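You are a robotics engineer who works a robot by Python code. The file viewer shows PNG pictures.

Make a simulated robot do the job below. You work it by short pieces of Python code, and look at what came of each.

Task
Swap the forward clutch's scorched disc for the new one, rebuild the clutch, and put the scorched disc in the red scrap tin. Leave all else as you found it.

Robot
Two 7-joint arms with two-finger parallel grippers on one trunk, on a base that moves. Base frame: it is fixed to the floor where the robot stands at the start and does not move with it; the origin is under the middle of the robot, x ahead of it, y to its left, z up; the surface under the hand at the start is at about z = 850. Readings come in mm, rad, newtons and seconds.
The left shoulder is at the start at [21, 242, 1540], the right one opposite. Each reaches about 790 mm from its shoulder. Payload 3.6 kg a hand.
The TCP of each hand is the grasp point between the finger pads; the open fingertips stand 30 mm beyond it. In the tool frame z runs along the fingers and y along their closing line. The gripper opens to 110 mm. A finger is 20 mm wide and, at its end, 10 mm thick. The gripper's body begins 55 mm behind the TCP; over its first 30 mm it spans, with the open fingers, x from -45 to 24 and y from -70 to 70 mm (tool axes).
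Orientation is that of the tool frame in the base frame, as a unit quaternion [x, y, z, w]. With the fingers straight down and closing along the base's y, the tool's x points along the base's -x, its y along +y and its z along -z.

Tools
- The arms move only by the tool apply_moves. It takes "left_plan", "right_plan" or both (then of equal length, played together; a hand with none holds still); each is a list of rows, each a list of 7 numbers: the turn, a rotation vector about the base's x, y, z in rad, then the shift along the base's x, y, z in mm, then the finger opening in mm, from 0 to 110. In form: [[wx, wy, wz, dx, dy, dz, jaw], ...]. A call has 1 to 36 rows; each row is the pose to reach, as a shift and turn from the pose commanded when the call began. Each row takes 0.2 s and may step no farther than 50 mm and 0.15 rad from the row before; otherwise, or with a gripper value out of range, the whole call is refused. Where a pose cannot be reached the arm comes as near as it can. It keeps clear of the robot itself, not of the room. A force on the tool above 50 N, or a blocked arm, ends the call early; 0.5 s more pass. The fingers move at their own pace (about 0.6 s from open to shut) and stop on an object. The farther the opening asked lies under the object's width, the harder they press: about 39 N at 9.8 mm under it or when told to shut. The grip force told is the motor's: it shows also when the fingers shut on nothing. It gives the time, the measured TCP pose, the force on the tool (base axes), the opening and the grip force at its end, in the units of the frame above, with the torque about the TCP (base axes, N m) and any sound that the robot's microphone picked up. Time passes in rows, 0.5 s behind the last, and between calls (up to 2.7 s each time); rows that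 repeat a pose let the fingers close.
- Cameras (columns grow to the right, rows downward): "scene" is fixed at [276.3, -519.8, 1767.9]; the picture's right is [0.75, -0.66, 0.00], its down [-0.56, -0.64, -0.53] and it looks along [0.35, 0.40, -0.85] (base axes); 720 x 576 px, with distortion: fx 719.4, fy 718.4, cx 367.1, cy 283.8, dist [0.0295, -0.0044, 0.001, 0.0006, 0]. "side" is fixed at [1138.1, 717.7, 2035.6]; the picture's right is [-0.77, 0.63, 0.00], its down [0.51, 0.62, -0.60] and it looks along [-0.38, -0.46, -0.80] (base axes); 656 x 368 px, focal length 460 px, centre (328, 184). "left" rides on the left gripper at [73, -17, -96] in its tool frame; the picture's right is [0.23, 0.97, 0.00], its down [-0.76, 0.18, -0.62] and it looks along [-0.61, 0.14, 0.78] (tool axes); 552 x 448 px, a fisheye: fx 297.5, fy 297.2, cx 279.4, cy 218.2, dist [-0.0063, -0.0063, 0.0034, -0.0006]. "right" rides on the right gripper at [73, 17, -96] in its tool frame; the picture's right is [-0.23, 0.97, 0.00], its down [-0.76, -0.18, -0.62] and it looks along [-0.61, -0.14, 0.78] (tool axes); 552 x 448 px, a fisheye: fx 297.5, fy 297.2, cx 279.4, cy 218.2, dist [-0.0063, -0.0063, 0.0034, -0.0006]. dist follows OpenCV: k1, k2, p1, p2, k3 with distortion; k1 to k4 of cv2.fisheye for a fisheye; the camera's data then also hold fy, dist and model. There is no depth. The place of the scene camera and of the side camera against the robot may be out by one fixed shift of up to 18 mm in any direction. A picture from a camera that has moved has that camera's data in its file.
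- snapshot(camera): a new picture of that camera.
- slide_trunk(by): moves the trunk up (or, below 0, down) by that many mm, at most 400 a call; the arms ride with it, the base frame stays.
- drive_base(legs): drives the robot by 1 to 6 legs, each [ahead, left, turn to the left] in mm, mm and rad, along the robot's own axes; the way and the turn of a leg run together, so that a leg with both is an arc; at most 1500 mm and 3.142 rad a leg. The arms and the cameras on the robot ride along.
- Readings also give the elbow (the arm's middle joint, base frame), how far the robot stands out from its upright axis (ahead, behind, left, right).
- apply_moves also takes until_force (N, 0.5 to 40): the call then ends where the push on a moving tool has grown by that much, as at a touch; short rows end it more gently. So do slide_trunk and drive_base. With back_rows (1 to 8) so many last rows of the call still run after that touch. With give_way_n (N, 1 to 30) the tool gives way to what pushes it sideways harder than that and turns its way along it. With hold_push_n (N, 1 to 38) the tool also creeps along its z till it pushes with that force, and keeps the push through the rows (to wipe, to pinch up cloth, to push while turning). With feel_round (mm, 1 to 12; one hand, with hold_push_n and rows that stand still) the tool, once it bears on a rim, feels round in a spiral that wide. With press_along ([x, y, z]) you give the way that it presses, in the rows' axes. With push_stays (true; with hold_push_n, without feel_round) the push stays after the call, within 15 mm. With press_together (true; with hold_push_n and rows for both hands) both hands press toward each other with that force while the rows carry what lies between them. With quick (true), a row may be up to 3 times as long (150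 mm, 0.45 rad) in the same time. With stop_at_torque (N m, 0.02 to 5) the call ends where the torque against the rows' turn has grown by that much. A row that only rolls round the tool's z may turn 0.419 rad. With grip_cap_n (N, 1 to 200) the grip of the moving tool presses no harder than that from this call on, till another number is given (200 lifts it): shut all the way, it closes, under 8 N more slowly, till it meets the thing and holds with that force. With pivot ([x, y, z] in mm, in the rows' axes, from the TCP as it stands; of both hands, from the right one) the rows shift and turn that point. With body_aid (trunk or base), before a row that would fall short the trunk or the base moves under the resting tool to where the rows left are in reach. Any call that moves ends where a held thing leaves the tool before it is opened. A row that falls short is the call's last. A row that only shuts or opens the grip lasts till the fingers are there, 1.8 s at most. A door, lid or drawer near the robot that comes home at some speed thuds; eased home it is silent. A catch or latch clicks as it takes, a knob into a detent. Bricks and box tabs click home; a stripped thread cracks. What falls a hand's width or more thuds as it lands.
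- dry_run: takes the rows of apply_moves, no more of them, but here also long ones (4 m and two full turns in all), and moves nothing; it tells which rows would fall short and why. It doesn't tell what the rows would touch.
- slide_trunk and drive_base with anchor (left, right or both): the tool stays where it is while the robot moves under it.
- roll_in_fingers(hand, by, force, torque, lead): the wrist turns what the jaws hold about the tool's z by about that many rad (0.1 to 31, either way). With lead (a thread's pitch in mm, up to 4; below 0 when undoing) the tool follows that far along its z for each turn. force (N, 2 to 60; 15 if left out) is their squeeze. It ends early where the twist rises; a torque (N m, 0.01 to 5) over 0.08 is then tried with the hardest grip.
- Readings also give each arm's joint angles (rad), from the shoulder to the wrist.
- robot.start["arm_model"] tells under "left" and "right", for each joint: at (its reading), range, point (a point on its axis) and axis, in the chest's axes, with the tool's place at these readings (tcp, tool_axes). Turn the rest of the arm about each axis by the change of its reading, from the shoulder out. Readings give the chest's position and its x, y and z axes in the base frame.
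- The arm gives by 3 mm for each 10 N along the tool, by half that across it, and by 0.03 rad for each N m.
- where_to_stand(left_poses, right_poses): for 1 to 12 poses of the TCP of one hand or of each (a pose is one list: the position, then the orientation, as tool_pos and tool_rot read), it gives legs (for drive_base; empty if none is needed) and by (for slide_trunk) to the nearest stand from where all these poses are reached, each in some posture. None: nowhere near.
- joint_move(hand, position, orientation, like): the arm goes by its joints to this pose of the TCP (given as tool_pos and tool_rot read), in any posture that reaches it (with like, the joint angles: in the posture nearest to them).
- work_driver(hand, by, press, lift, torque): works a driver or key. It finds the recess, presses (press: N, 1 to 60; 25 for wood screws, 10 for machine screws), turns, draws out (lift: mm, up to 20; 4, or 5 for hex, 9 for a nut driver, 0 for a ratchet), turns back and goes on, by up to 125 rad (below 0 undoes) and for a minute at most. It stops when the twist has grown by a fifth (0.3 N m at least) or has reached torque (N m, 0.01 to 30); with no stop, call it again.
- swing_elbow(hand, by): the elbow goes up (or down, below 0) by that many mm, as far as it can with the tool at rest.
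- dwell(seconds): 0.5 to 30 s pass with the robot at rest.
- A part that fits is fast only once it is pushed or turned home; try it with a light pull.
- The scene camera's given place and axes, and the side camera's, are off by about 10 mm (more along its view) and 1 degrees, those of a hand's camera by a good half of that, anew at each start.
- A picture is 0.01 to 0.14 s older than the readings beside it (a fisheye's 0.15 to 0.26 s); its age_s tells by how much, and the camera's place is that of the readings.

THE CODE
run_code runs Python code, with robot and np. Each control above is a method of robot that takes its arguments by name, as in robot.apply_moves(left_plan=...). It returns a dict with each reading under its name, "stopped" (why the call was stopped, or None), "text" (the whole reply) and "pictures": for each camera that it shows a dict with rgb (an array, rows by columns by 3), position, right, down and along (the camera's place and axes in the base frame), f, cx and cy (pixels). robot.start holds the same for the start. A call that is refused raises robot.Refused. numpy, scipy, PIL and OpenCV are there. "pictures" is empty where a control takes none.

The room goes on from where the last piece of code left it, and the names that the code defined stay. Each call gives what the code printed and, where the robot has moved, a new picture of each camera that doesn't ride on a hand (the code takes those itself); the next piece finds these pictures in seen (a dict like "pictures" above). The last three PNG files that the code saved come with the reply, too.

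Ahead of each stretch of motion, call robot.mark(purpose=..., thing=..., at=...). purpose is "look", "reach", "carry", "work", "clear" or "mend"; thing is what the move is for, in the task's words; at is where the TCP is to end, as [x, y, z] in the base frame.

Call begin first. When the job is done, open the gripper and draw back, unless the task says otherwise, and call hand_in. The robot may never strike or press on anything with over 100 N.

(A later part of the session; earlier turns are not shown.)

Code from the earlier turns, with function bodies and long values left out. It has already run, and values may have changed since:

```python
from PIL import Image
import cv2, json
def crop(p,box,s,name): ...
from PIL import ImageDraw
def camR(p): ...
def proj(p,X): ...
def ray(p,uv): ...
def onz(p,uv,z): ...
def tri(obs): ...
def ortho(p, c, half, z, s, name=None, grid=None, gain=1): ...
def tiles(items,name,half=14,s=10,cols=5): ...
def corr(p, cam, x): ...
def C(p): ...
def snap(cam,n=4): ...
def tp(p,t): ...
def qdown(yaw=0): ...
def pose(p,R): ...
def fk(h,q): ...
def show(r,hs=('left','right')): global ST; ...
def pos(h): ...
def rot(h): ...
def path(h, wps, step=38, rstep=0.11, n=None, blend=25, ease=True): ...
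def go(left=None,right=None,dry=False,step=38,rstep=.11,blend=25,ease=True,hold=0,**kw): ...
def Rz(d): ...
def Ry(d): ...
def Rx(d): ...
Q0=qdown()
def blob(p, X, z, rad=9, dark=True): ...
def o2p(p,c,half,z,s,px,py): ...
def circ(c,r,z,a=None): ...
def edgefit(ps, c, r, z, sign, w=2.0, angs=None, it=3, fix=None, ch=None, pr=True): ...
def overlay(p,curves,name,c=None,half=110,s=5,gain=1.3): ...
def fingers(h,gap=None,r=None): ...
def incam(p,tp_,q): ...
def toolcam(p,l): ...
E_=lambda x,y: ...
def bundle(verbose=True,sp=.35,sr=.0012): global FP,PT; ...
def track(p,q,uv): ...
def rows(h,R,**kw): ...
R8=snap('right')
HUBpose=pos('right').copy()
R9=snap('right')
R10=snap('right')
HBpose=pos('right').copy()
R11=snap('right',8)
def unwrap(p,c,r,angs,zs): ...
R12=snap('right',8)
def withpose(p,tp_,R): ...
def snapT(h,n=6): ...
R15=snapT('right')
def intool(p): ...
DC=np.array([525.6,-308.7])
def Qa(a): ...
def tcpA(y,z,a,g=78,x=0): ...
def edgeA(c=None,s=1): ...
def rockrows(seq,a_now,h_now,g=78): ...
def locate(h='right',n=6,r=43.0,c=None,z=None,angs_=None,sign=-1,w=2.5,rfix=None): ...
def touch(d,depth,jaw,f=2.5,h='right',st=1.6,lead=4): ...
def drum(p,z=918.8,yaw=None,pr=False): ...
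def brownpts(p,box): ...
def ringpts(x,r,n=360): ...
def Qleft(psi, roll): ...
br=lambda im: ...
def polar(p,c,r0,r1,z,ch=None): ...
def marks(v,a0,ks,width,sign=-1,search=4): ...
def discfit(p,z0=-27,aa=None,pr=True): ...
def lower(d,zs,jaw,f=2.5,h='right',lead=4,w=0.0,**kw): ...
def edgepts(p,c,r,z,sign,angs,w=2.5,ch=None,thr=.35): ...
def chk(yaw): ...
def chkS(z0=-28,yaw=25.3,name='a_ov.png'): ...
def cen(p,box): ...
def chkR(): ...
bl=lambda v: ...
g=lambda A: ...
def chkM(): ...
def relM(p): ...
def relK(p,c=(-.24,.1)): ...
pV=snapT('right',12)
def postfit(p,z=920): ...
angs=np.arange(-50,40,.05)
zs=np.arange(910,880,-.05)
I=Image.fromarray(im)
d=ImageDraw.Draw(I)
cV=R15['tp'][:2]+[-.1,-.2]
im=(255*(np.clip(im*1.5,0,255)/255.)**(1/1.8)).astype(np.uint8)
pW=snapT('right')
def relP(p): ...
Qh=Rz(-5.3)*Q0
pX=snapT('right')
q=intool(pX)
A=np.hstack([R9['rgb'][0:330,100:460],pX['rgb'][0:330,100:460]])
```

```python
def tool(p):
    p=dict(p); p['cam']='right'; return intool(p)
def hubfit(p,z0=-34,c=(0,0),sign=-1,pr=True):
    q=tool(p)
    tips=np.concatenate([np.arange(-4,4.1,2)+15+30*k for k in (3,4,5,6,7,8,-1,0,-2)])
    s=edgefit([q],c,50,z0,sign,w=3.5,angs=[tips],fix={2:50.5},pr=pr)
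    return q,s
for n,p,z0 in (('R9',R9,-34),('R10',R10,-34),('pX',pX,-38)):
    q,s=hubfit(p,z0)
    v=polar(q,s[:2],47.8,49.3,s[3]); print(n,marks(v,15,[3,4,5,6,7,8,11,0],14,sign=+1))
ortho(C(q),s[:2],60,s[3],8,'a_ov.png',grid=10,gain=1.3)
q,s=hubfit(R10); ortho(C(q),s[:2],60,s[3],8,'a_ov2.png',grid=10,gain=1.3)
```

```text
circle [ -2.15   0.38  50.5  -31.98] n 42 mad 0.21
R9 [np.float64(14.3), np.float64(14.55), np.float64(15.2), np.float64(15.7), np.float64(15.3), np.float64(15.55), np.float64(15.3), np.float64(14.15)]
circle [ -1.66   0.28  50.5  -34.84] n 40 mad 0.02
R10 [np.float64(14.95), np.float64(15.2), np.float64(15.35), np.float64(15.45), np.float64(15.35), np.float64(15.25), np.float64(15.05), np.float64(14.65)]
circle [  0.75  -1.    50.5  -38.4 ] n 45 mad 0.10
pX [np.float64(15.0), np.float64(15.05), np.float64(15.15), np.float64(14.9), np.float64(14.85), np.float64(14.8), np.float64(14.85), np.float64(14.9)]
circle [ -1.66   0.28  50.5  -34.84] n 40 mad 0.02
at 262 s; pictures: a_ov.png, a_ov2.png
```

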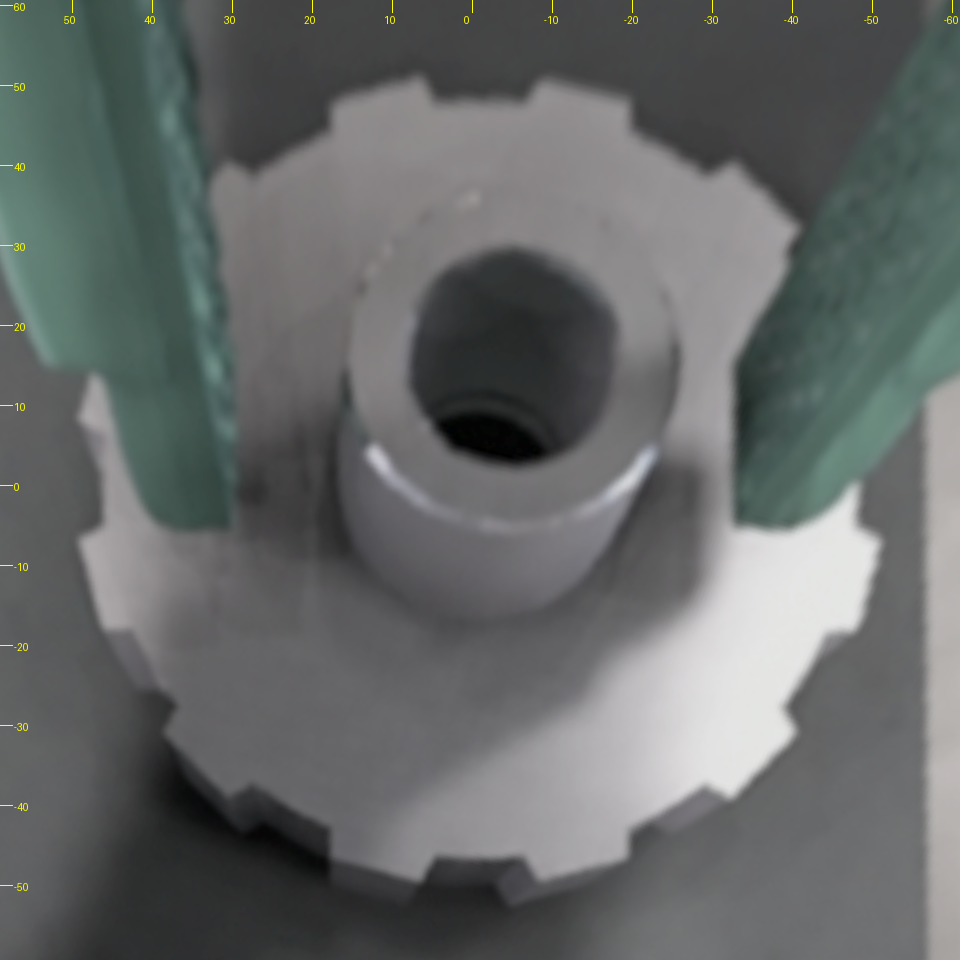

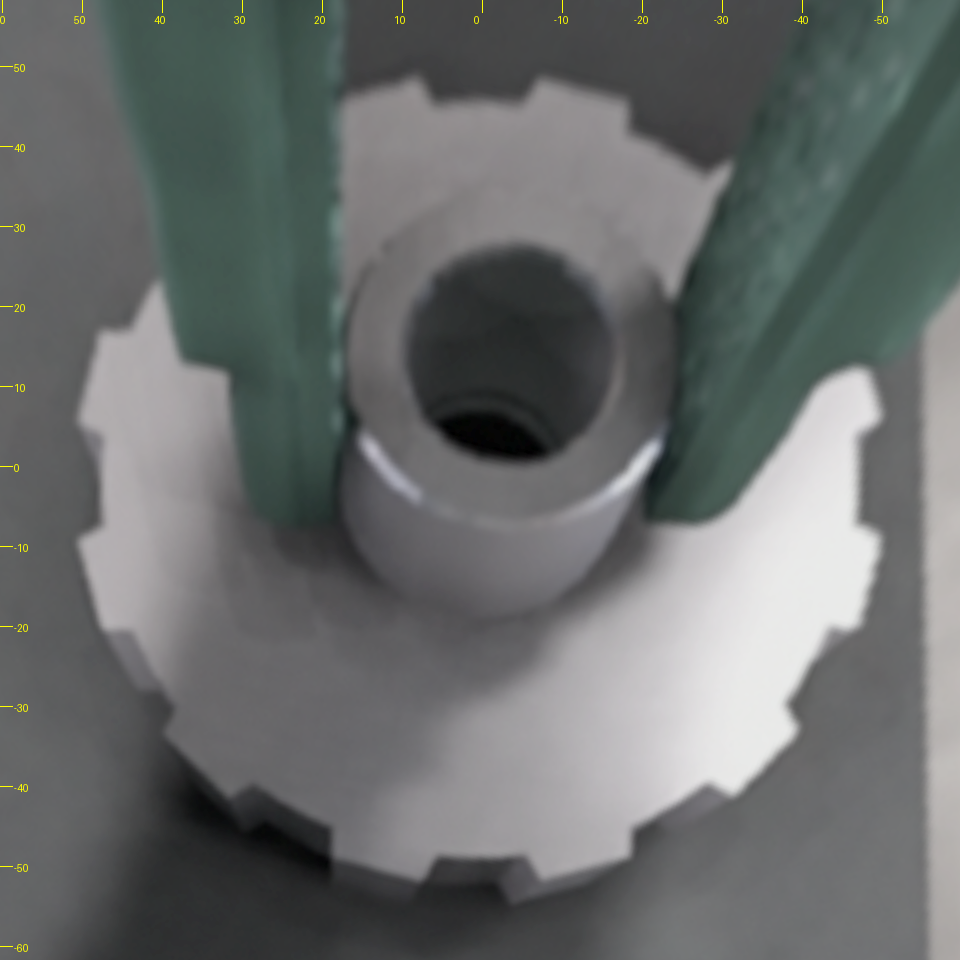

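```python
r=rows('right',[[0,0,0,.5,-1,-2.5,50],[0,0,0,.5,-1,-5,44],[0,0,0,.5,-1,-5,20]])
pX=snapT('right'); q,s=hubfit(pX,-33.5)
v=polar(q,s[:2],47.8,49.3,s[3]); print(marks(v,15,[3,4,5,6,7,8,11,0],14,sign=+1))
HT=s.copy()
```

```text
t 262.9 stopped=None
 right p=[ 544.4 -465.1  911.4] rot=[ 0.    0.   -5.04] F=[-1.2  1.3  0.1] M=[ 0.   -0.12 -0.02] gap=35.3 gf=39.1
 right joints allow a turn about the tool's z of: [1.222, -5.236]
circle [ -1.64   0.31  50.5  -33.43] n 43 mad 0.09
[np.float64(14.75), np.float64(14.85), np.float64(15.1), np.float64(15.1), np.float64(15.0), np.float64(14.9), np.float64(14.85), np.float64(14.15)]
at 263 s; pictures: scene, side
```

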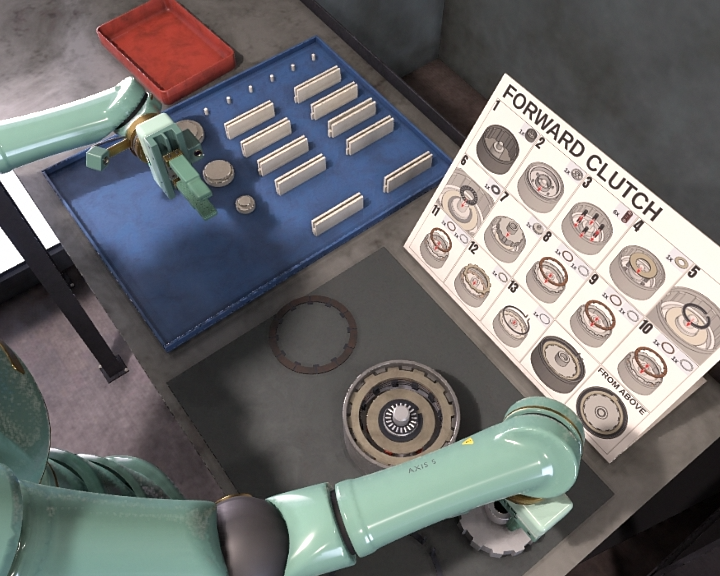

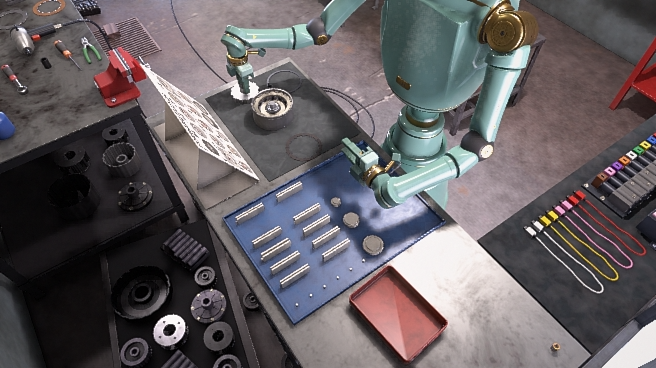

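```python
robot.mark(purpose='carry',thing='hub',at=[527.8,-309.2,939.4])
p0=pos('right'); Qh=Rz(-4.75)*Q0
r=go(right=[((p0[0],p0[1],965),None,None),((542,-448,993),Qh,None),((527.8,-309.2,994),None,None),((527.8,-309.2,971),None,None)],step=30,blend=14,hold=2)
def relH(p,show_=True):
    q=intool(p)
    tips=np.concatenate([np.arange(-4,4.1,2)+15+30*k for k in (-1,0)])
    a=edgefit([p],DC,73,918.3,-1,w=3,angs=[np.arange(125,235,2)-5],fix={2:73},pr=False)
    b=drum(p)
    h=p['tp']+p['tR'].apply(Q0.inv().apply([HT[0],HT[1],HT[3]]))
    print('hubtop',h,'rimout-h',a[[0,1,3]]-h,'rimin-h',b-h)
    if show_: Image.fromarray(p['rgb'][0:300,100:460]).resize((1080,900),Image.LANCZOS).save('a_ov.png')
pY=snapT('right'); relH(pY); hubfit(pY,-33.5)
print(edgefit([pW],DC,73,918.3,-1,w=3,angs=[np.arange(125,235,2)-5],fix={2:73},pr=False),drum(pW),edgefit([pW],DC,28.6,894,-1,w=2.5,angs=[np.arange(70,290,3)-5],fix={2:28.6},ch=lambda v:-v.mean(2),pr=False))
```

```text
t 265.4 stopped=None
 right p=[ 529.  -309.3  970.6] rot=[ 0.    0.11 -5.04] F=[-0.2  0.  -5.9] M=[0.02 0.04 0.03] gap=35.3 gf=39.1
 left_mean force: [0.22, -0.04, -0.06]
 right_mean force: [0.21, -0.48, -5.68]
 right joints allow a turn about the tool's z of: [1.047, -5.585]
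hubtop [ 527.33 -308.85  937.17] rimout-h [  1.07  -0.27 -16.52] rimin-h [ -0.47  -0.71 -17.27]
circle [ -2.06   0.32  50.5  -33.33] n 42 mad 0.27
[ 527.35 -308.69   73.    920.78] [ 525.7  -308.95  920.02] [ 526.21 -308.95   28.6   892.79]
at 265 s; pictures: scene, side, a_ov.png
```

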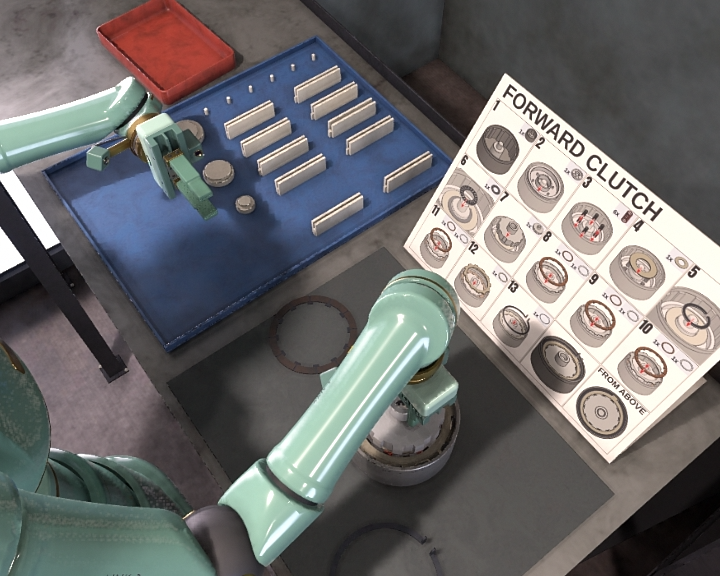

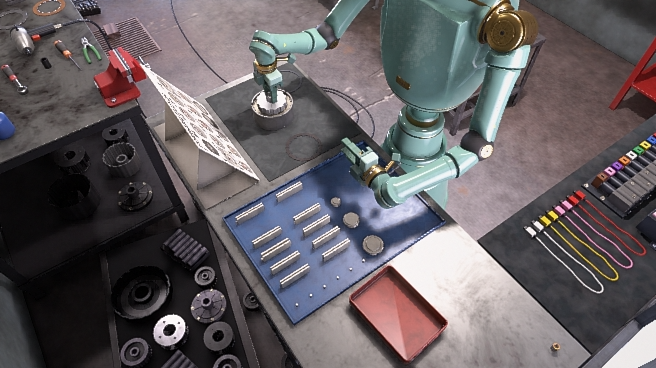

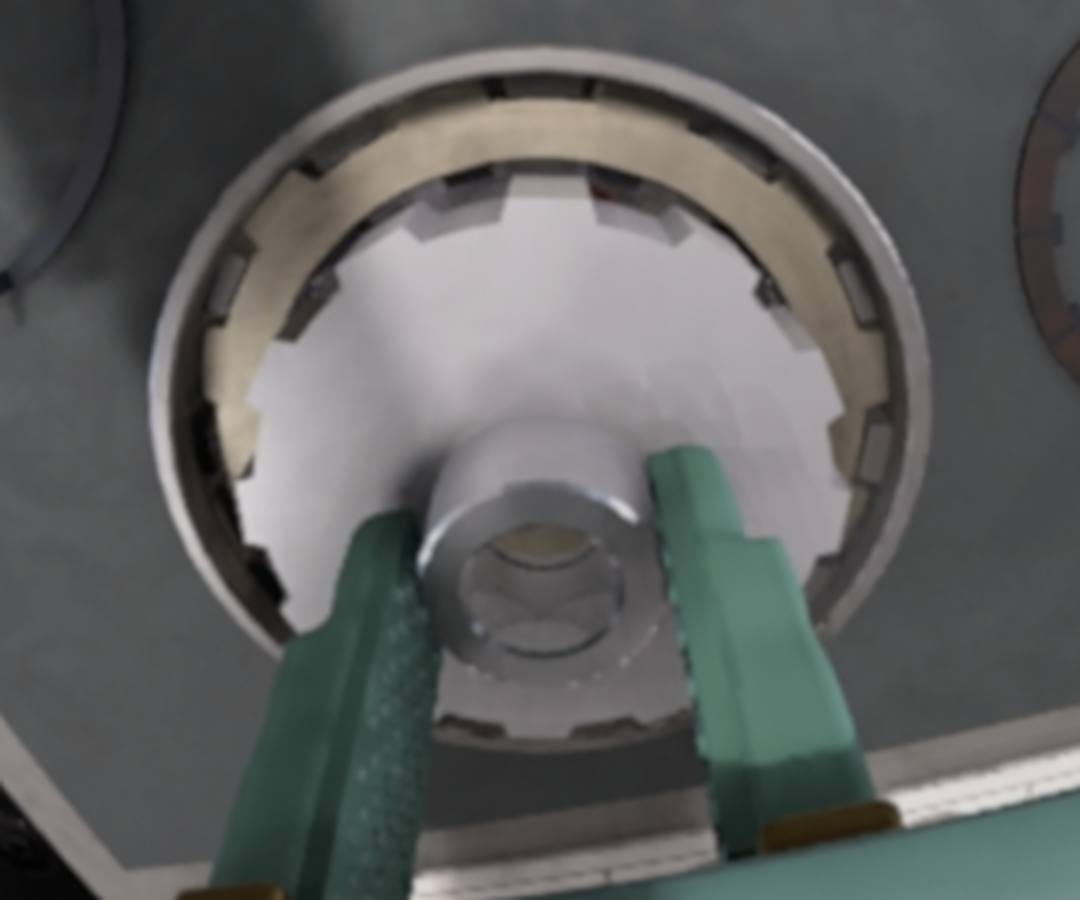

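```python
r=lower((0,-0.45),[1.5,3.5,6,8,10,12,14,16,18,20,22,24,26,28,30,31.5,33,34.5,36],20,f=4,lead=3)
pY=snapT('right'); relH(pY); hubfit(pY,-33.5)
```

```text
t 266.9 stopped=stopped in row 5 (right hand): the force on the tool changed by as much as was asked; the commanded pose now lies on the row's line, as far along as the tool got
 right p=[ 528.4 -308.7  966. ] rot=[-0.11  0.11 -5.04] F=[-0.2  0.2 -5.6] M=[-0.01 -0.04  0.03] gap=35.3 gf=39.3
 right joints allow a turn about the tool's z of: [1.047, -5.585]
 stopped in row 5 (right hand): the force on the tool changed by as much as was asked; the commanded pose now lies on the row's line, as far along as the tool got
hubtop [ 526.72 -308.31  932.57] rimout-h [  0.76   0.5  -12.09] rimin-h [-20.01 -25.19 124.53]
circle [ -1.85   0.39  50.5  -33.21] n 42 mad 0.22
at 267 s; pictures: scene, side, a_ov.png
```

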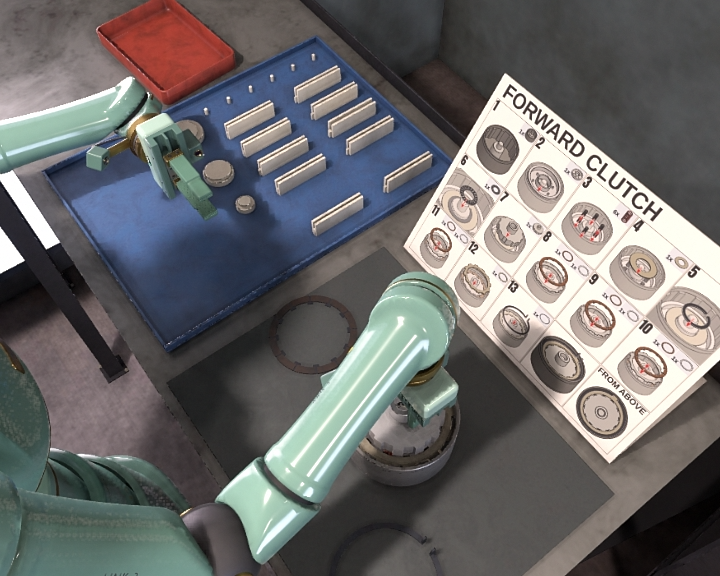

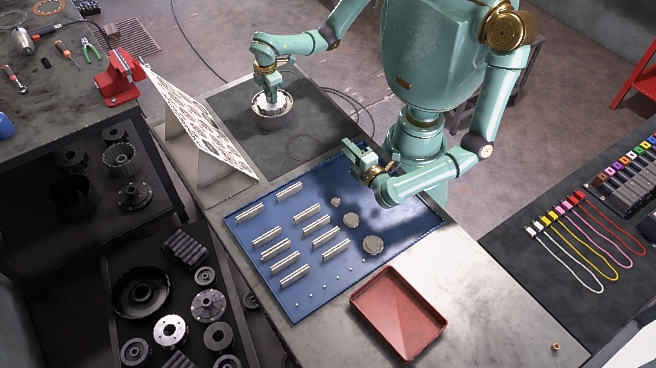

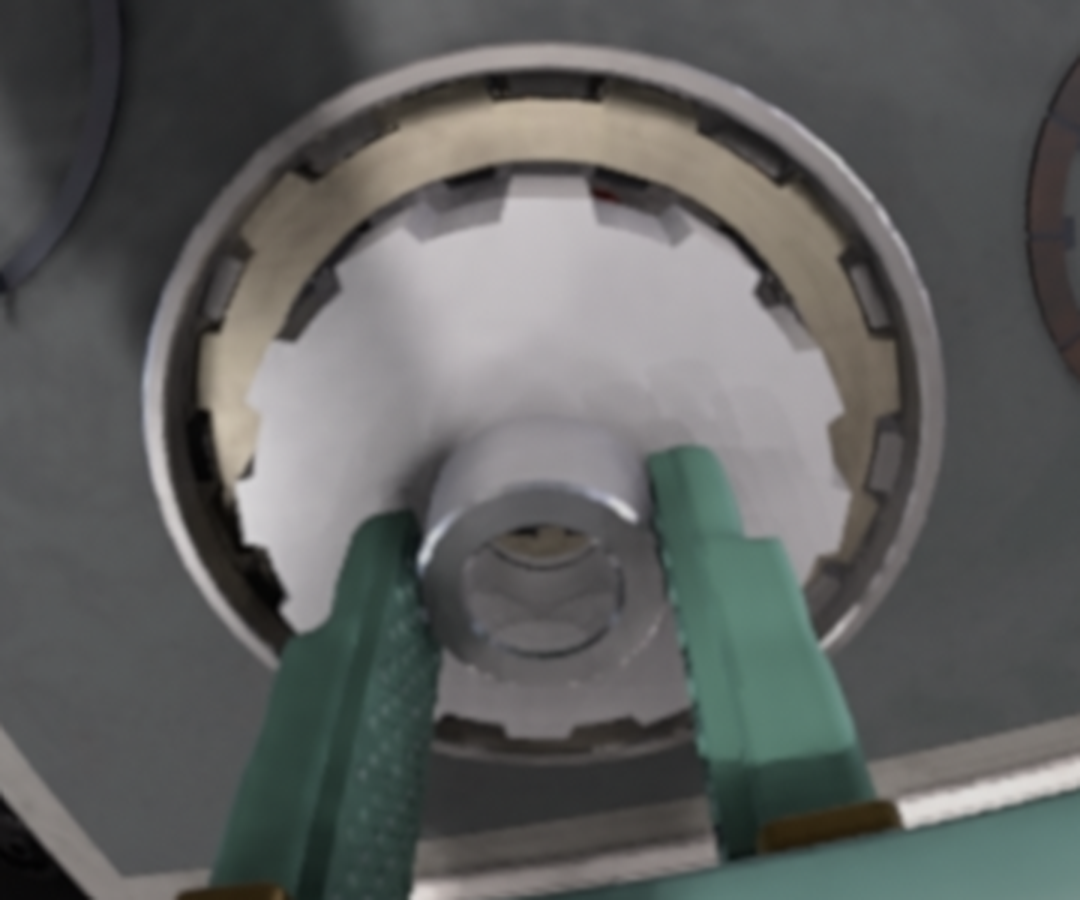

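```python
d=(-.85,.4)
R=[[0,0,0,d[0],d[1],0.0,20],[0,0,0,d[0],d[1],-.5,20]]+[[0,0,0,d[0],d[1],-z,20] for z in [1.5,3,5,7,9,11,13,15,17,19,21,23,25,26.5,28,29.5,31]]
r=rows('right',R,until_force=4.5)
pY=snapT('right'); relH(pY); hubfit(pY,-33.5)
```

```text
t 268.9 stopped=stopped in row 8 (right hand): the force on the tool changed by as much as was asked; the commanded pose now lies on the row's line, as far along as the tool got
 right p=[ 528.4 -308.8  961.6] rot=[-0.11  0.   -5.04] F=[-0.8  0.4 -5.1] M=[-0.02 -0.09  0.  ] gap=35.3 gf=39.3
 right joints allow a turn about the tool's z of: [1.222, -5.585]
 stopped in row 8 (right hand): the force on the tool changed by as much as was asked; the commanded pose now lies on the row's line, as far along as the tool got
hubtop [ 526.79 -308.42  928.17] rimout-h [ 0.62  0.16 -7.76] rimin-h [-1.02 -0.38 -8.35]
circle [ -1.64   0.49  50.5  -32.98] n 43 mad 0.31
at 269 s; pictures: scene, side, a_ov.png
```

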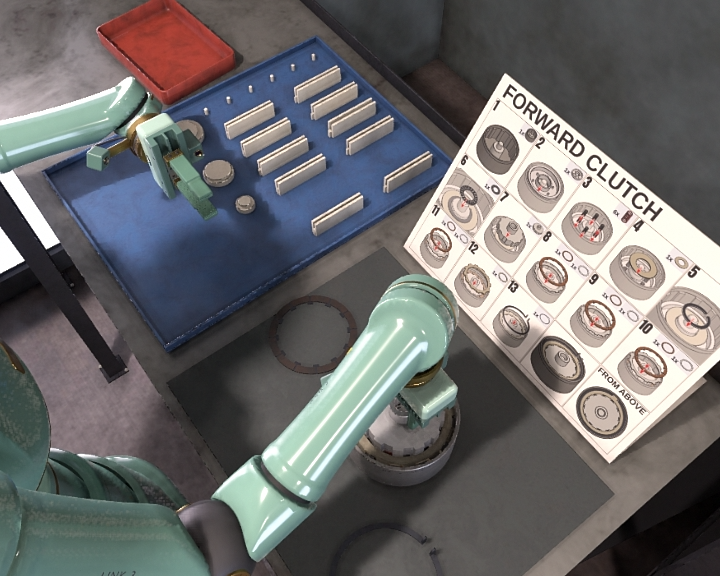

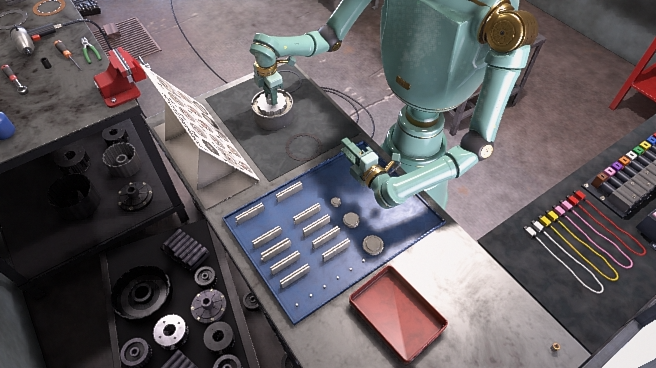

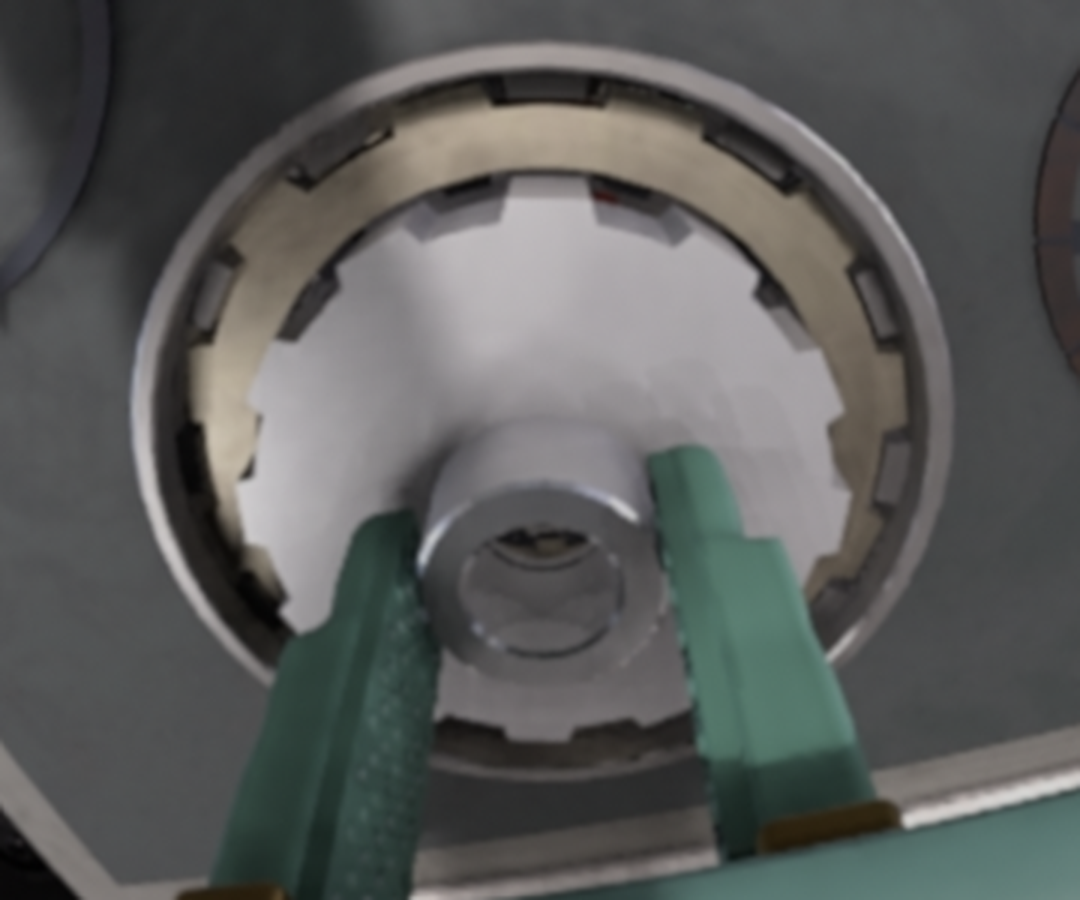

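```python
d=(-1.1,0.0)
R=[[0,0,0,d[0],d[1],0.2,20],[0,0,0,d[0],d[1],-.3,20]]+[[0,0,0,d[0],d[1],-z,20] for z in [1.5,3,5,7,9,11,13,15,17,19,21,22.5,24,25.5,27]]
r=rows('right',R,until_force=4.5)
pY=snapT('right'); relH(pY); hubfit(pY,-33.5)
```

```text
t 270.5 stopped=stopped in row 5 (right hand): the force on the tool changed by as much as was asked; the commanded pose now lies on the row's line, as far along as the tool got
 right p=[ 526.6 -310.4  960.6] rot=[-0.11  0.   -5.04] F=[ 0.4  1.2 -5.3] M=[ 0.01 -0.01  0.  ] gap=35.3 gf=38.6
 right joints allow a turn about the tool's z of: [1.222, -5.585]
 stopped in row 5 (right hand): the force on the tool changed by as much as was asked; the commanded pose now lies on the row's line, as far along as the tool got
hubtop [ 524.99 -310.02  927.17] rimout-h [ 1.91  1.06 -7.53] rimin-h [ 0.22  0.48 -8.54]
circle [ -1.55   0.42  50.5  -32.96] n 43 mad 0.20
at 270 s; pictures: scene, side, a_ov.png
```

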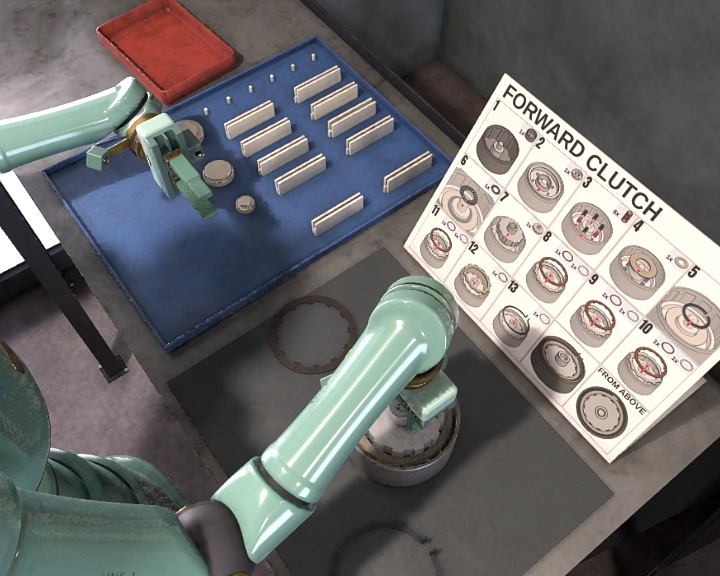

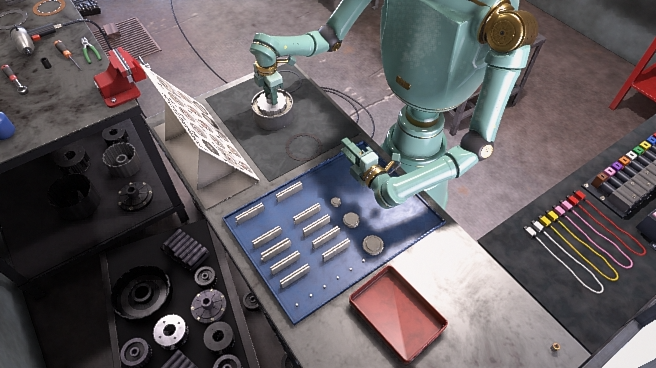

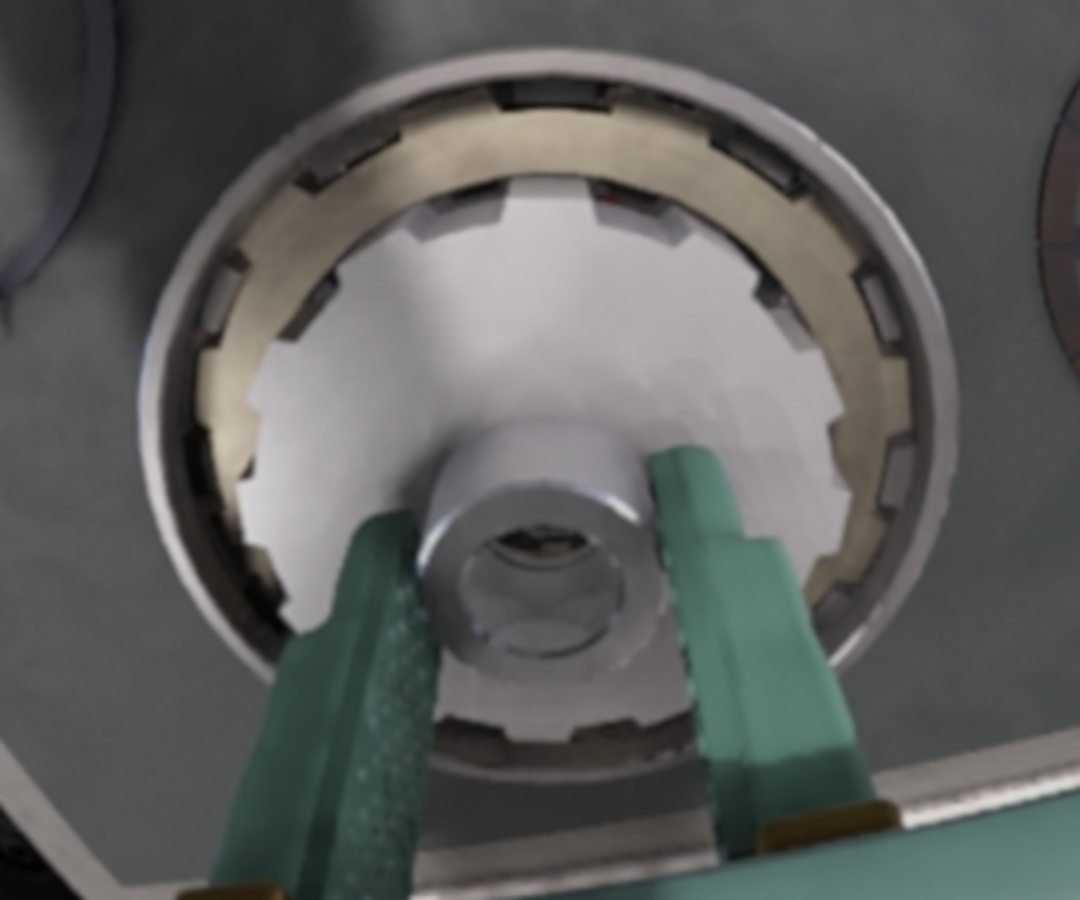

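```python
R=[[0,0,0,0.2,0.2,-1.2,20],[0,0,0,0.5,0.45,-1.8,20],[0,0,0,0.8,0.7,-2.2,20],[0,0,0,1.0,0.9,-2.6,20],[0,0,0,1.0,0.9,-3,20],[0,0,0,1.0,0.9,-3,20],[0,0,0,1.0,0.9,-3,20]]
r=rows('right',R)
pY=snapT('right'); relH(pY); hubfit(pY,-33.5)
```

```text
t 271.9 stopped=None
 right p=[ 527.1 -309.9  960.1] rot=[-0.69  0.11 -5.04] F=[-0.8  0.4  1.2] M=[-0.26  0.03 -0.07] gap=35.3 gf=39.2
 left_mean force: [0.44, -0.11, -0.32]
 right_mean force: [-1.51, 0.74, 1.21]
 right joints allow a turn about the tool's z of: [1.222, -5.585]
hubtop [ 525.41 -309.85  926.67] rimout-h [ 2.12  0.68 -6.98] rimin-h [ 0.41  0.09 -7.99]
circle [ -1.57   0.43  50.5  -32.9 ] n 43 mad 0.23
at 272 s; pictures: scene, side, a_ov.png
```

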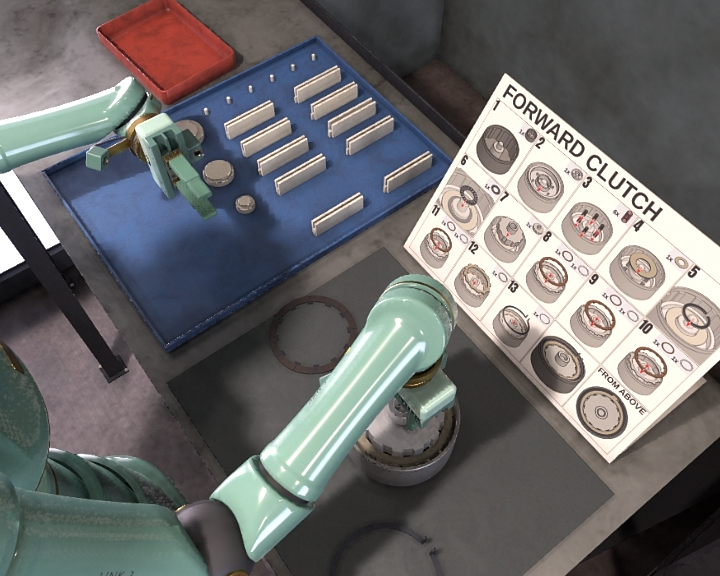

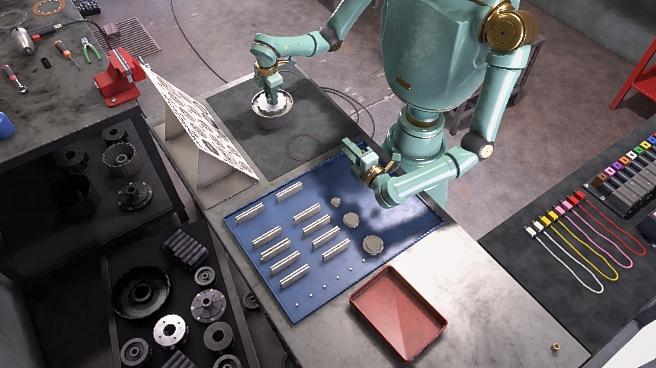

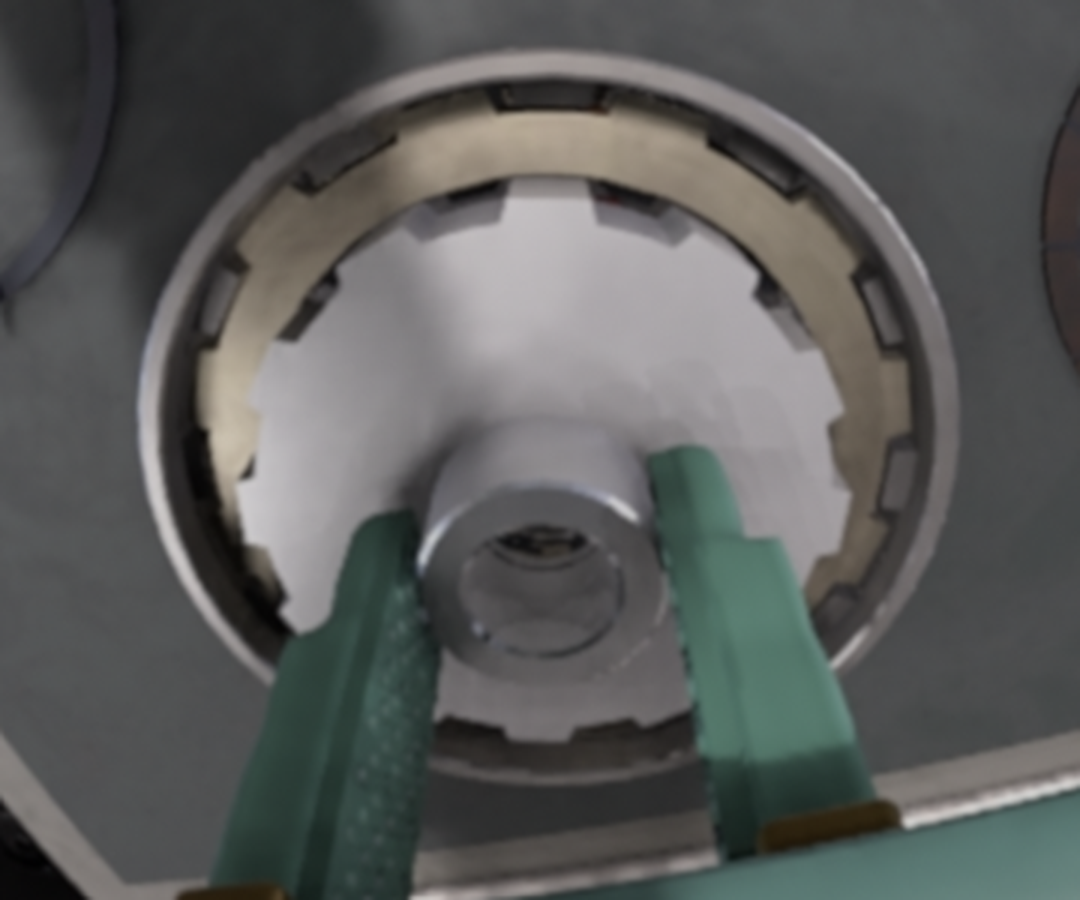

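```python
r=rows('right',[[0,0,0,0.1,0.2,2,20],[0,0,0,0.15,0.3,3.2,20],[0,0,0,0.15,0.3,3.2,20],[0,0,0,0.15,0.3,3.2,20]])
pY=snapT('right'); relH(pY); hubfit(pY,-33.5)
p=dict(R8); p['cam']='right'
tips=np.concatenate([np.arange(-4,4.1,2)+10+30*k for k in (3,4,5,6,7,8,-1,0)])
a=edgefit([p],DC,50.5,906,-1,w=2.5,angs=[tips],fix={2:50.5}); b=edgefit([p],DC,73,918.3,-1,w=3,angs=[np.arange(125,235,2)-5],fix={2:73})
print(b-a)
```

```text
t 272.8 stopped=None
 right p=[ 527.6 -308.6  961.6] rot=[-0.11  0.11 -4.93] F=[ 0.2  1.  -5.3] M=[-0.02  0.03 -0.03] gap=35.3 gf=39.0
 left_mean force: [-0.06, 0.07, 0.14]
 right_mean force: [-0.53, -0.83, -5.66]
 right joints allow a turn about the tool's z of: [1.222, -5.585]
hubtop [ 525.92 -308.22  928.17] rimout-h [ 1.77 -0.66 -7.82] rimin-h [ 0.1  -1.24 -8.62]
circle [ -1.57   0.46  50.5  -32.95] n 43 mad 0.21
circle [ 524.45 -308.11   50.5   907.37] n 40 mad 0.09
circle [ 526.6  -308.17   73.    919.52] n 55 mad 0.11
[ 2.15 -0.06 22.5  12.14]
at 273 s; pictures: scene, side, a_ov.png
```

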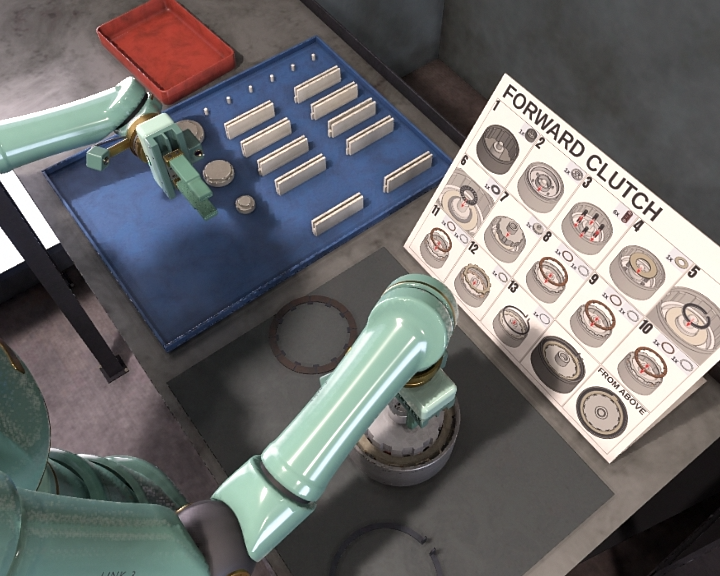

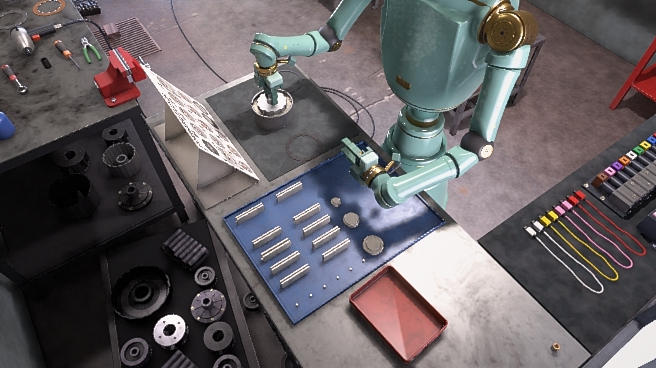

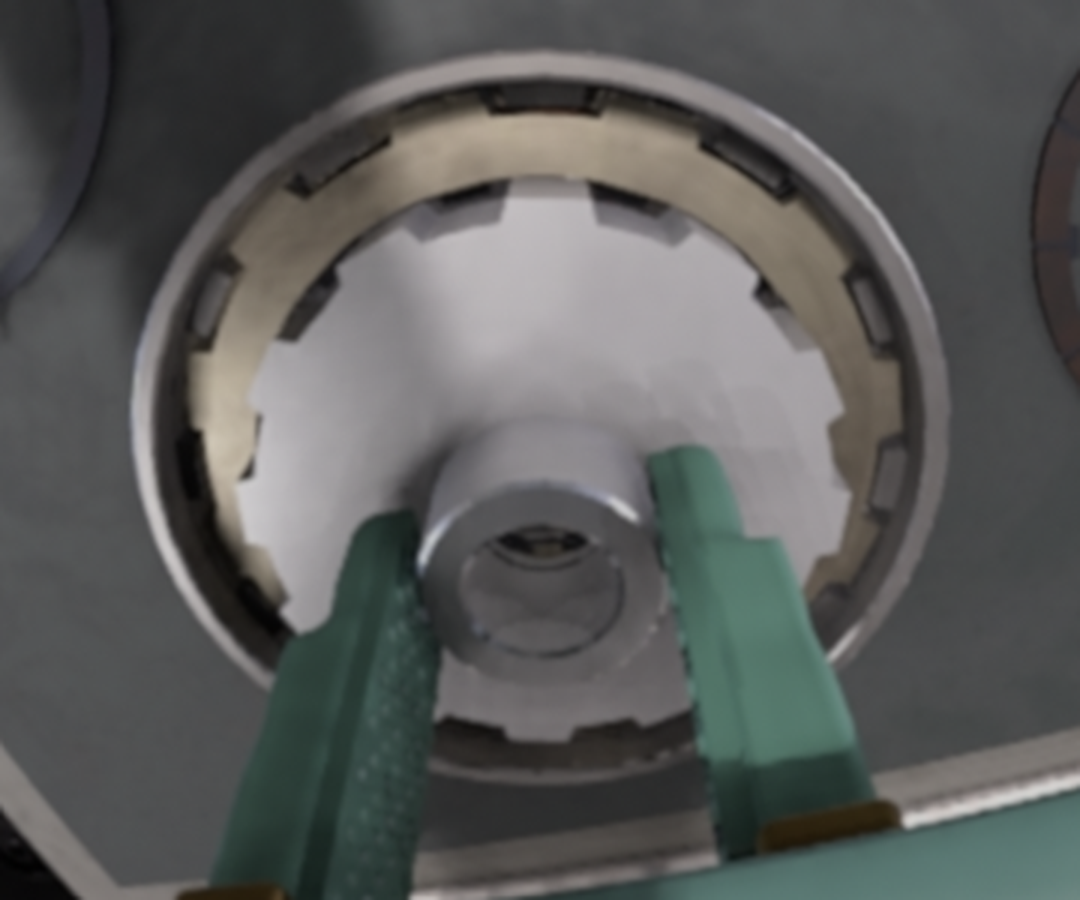

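```python
r=lower((-.35,-.25),[.5,1.5,3,5,7,9,11,13,15,17,19,21,22.5,24,25.5,27],20,f=5,lead=.5)
pY=snapT('right'); relH(pY); hubfit(pY,-33.5)
```

```text
t 274.3 stopped=stopped in row 5 (right hand): the force on the tool changed by as much as was asked; the commanded pose now lies on the row's line, as far along as the tool got
 right p=[ 526.  -309.3  960.2] rot=[-0.34 -0.11 -5.04] F=[-1.8 -0.2 -6.5] M=[-0.04  0.06 -0.04] gap=35.3 gf=39.4
 right joints allow a turn about the tool's z of: [1.222, -5.585]
 stopped in row 5 (right hand): the force on the tool changed by as much as was asked; the commanded pose now lies on the row's line, as far along as the tool got
hubtop [ 524.45 -309.05  926.76] rimout-h [ 2.18 -0.09 -6.29] rimin-h [ 0.51 -0.77 -7.14]
circle [ -1.99  -0.1   50.5  -31.26] n 39 mad 0.26
at 274 s; pictures: scene, side, a_ov.png
```

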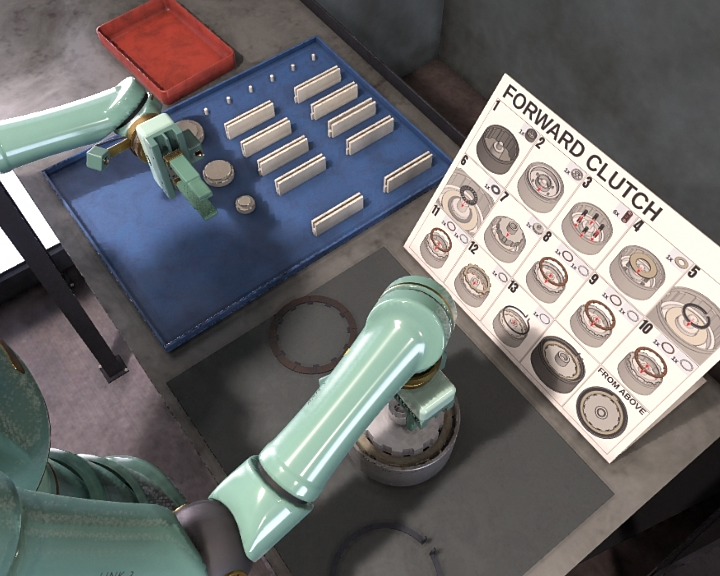

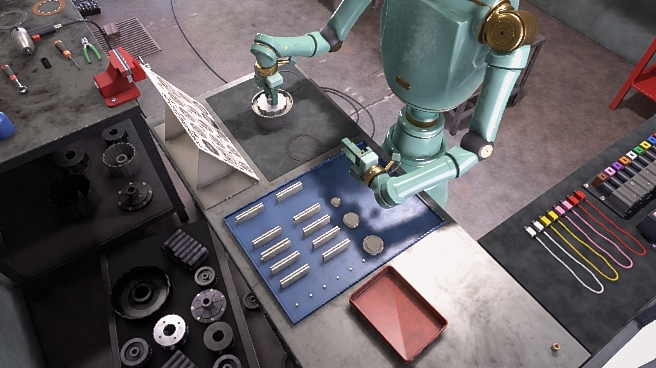

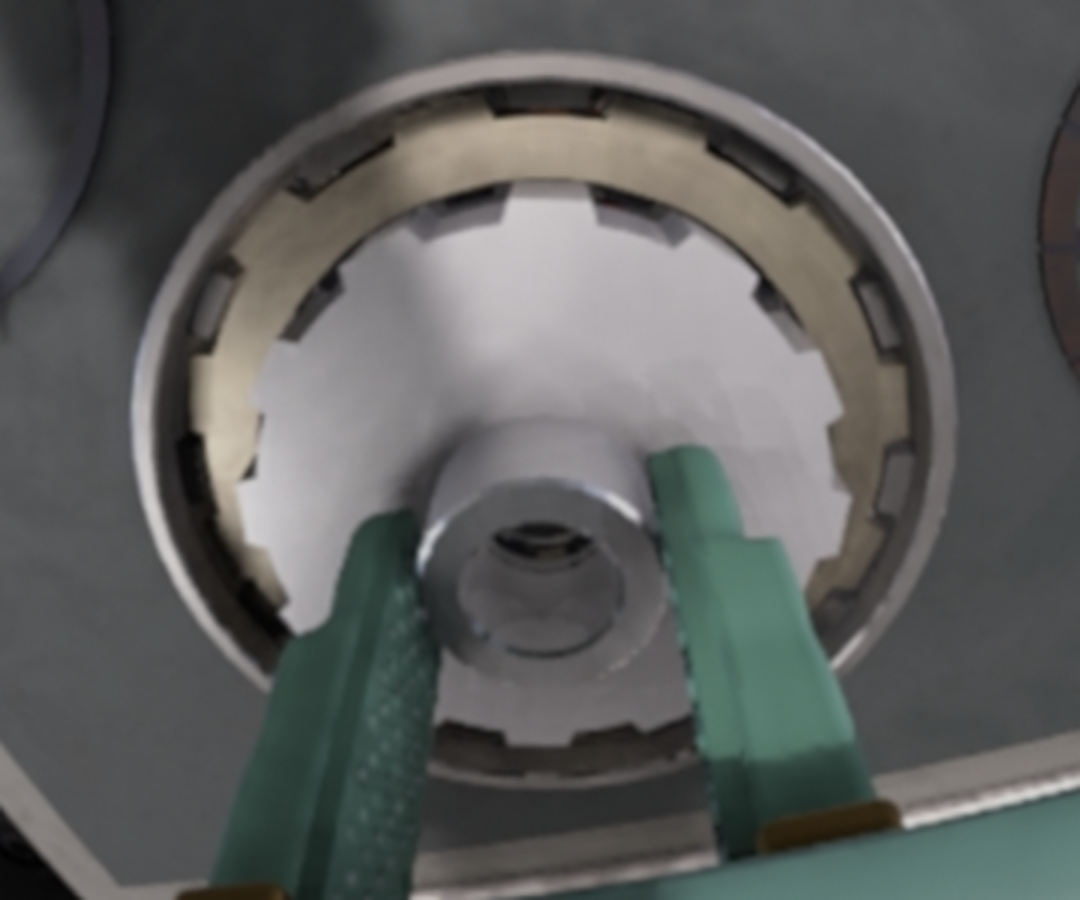

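```python
t=np.radians(2.1)
R=[[0,0,0,-1.2,0,0,20],[0,t/3,0,-1.1,0,0,20],[0,2*t/3,0,-.4,0,0,20],[0,t,0,.3,0,-.3,20],[0,t,0,.3,0,-.3,20],[0,t,0,.3,0,-.3,20]]
r=rows('right',R)
pY=snapT('right'); relH(pY)
def hubpose(p):
    # tilted hub: centre of its top face and its tilt, in the base frame
    q=C(p); g=p['rgb'].astype(np.float32).mean(2)
    yw=np.degrees((p['tR']*Q0.inv()).as_rotvec()[2])
    c0=p['tp']+p['tR'].apply(Q0.inv().apply([-1.6,.3,-32.5]))
    E=[]
    for k in (3,4,5,6,7,8,-1,0):
        for da in (-4,-2,0,2,4):
            a=np.radians(15+30*k+da+yw); t=np.arange(-3,3.01,.1)
            X=np.stack([c0[0]+(50.5+t)*np.cos(a),c0[1]+(50.5+t)*np.sin(a),c0[2]+0*t],-1)
            uv=proj(q,X).astype(np.float32); v=cv2.remap(g,uv[None,:,0],uv[None,:,1],cv2.INTER_CUBIC)[0]
            d=-np.gradient(cv2.GaussianBlur(v[None],(0,0),3)[0]); i=d.argmax()
            if 2<i<len(t)-3 and d[i]>.35: E.append((k,t[i]))
    E=np.array(E); return {int(k):round(float(np.median(E[E[:,0]==k,1])),2) for k in np.unique(E[:,0])}
print(hubpose(pX)); print(hubpose(pY))
```

```text
t 275.6 stopped=None
 right p=[ 527.4 -309.4  960.9] rot=[-0.23  1.95 -5.04] F=[-0.6 -0.2 -6. ] M=[-0.03 -0.01  0.  ] gap=35.3 gf=39.1
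 left_mean force: [-0.66, 0.24, -0.09]
 right_mean force: [0.27, 0.06, -4.74]
 right joints allow a turn about the tool's z of: [1.047, -5.585]
hubtop [ 524.65 -309.03  927.54] rimout-h [ 2.1  -0.11 -7.34] rimin-h [ 0.44 -0.58 -7.85]
{-1: -1.0, 0: -0.8, 3: -0.1, 4: 0.1, 5: 0.1, 6: 0.1, 7: 0.0, 8: -0.3}
{-1: -0.6, 0: -0.7, 3: -0.3, 4: 0.6, 5: -0.2, 6: -0.1, 7: -0.4, 8: 2.5}
at 276 s; pictures: scene, side, a_ov.png
```

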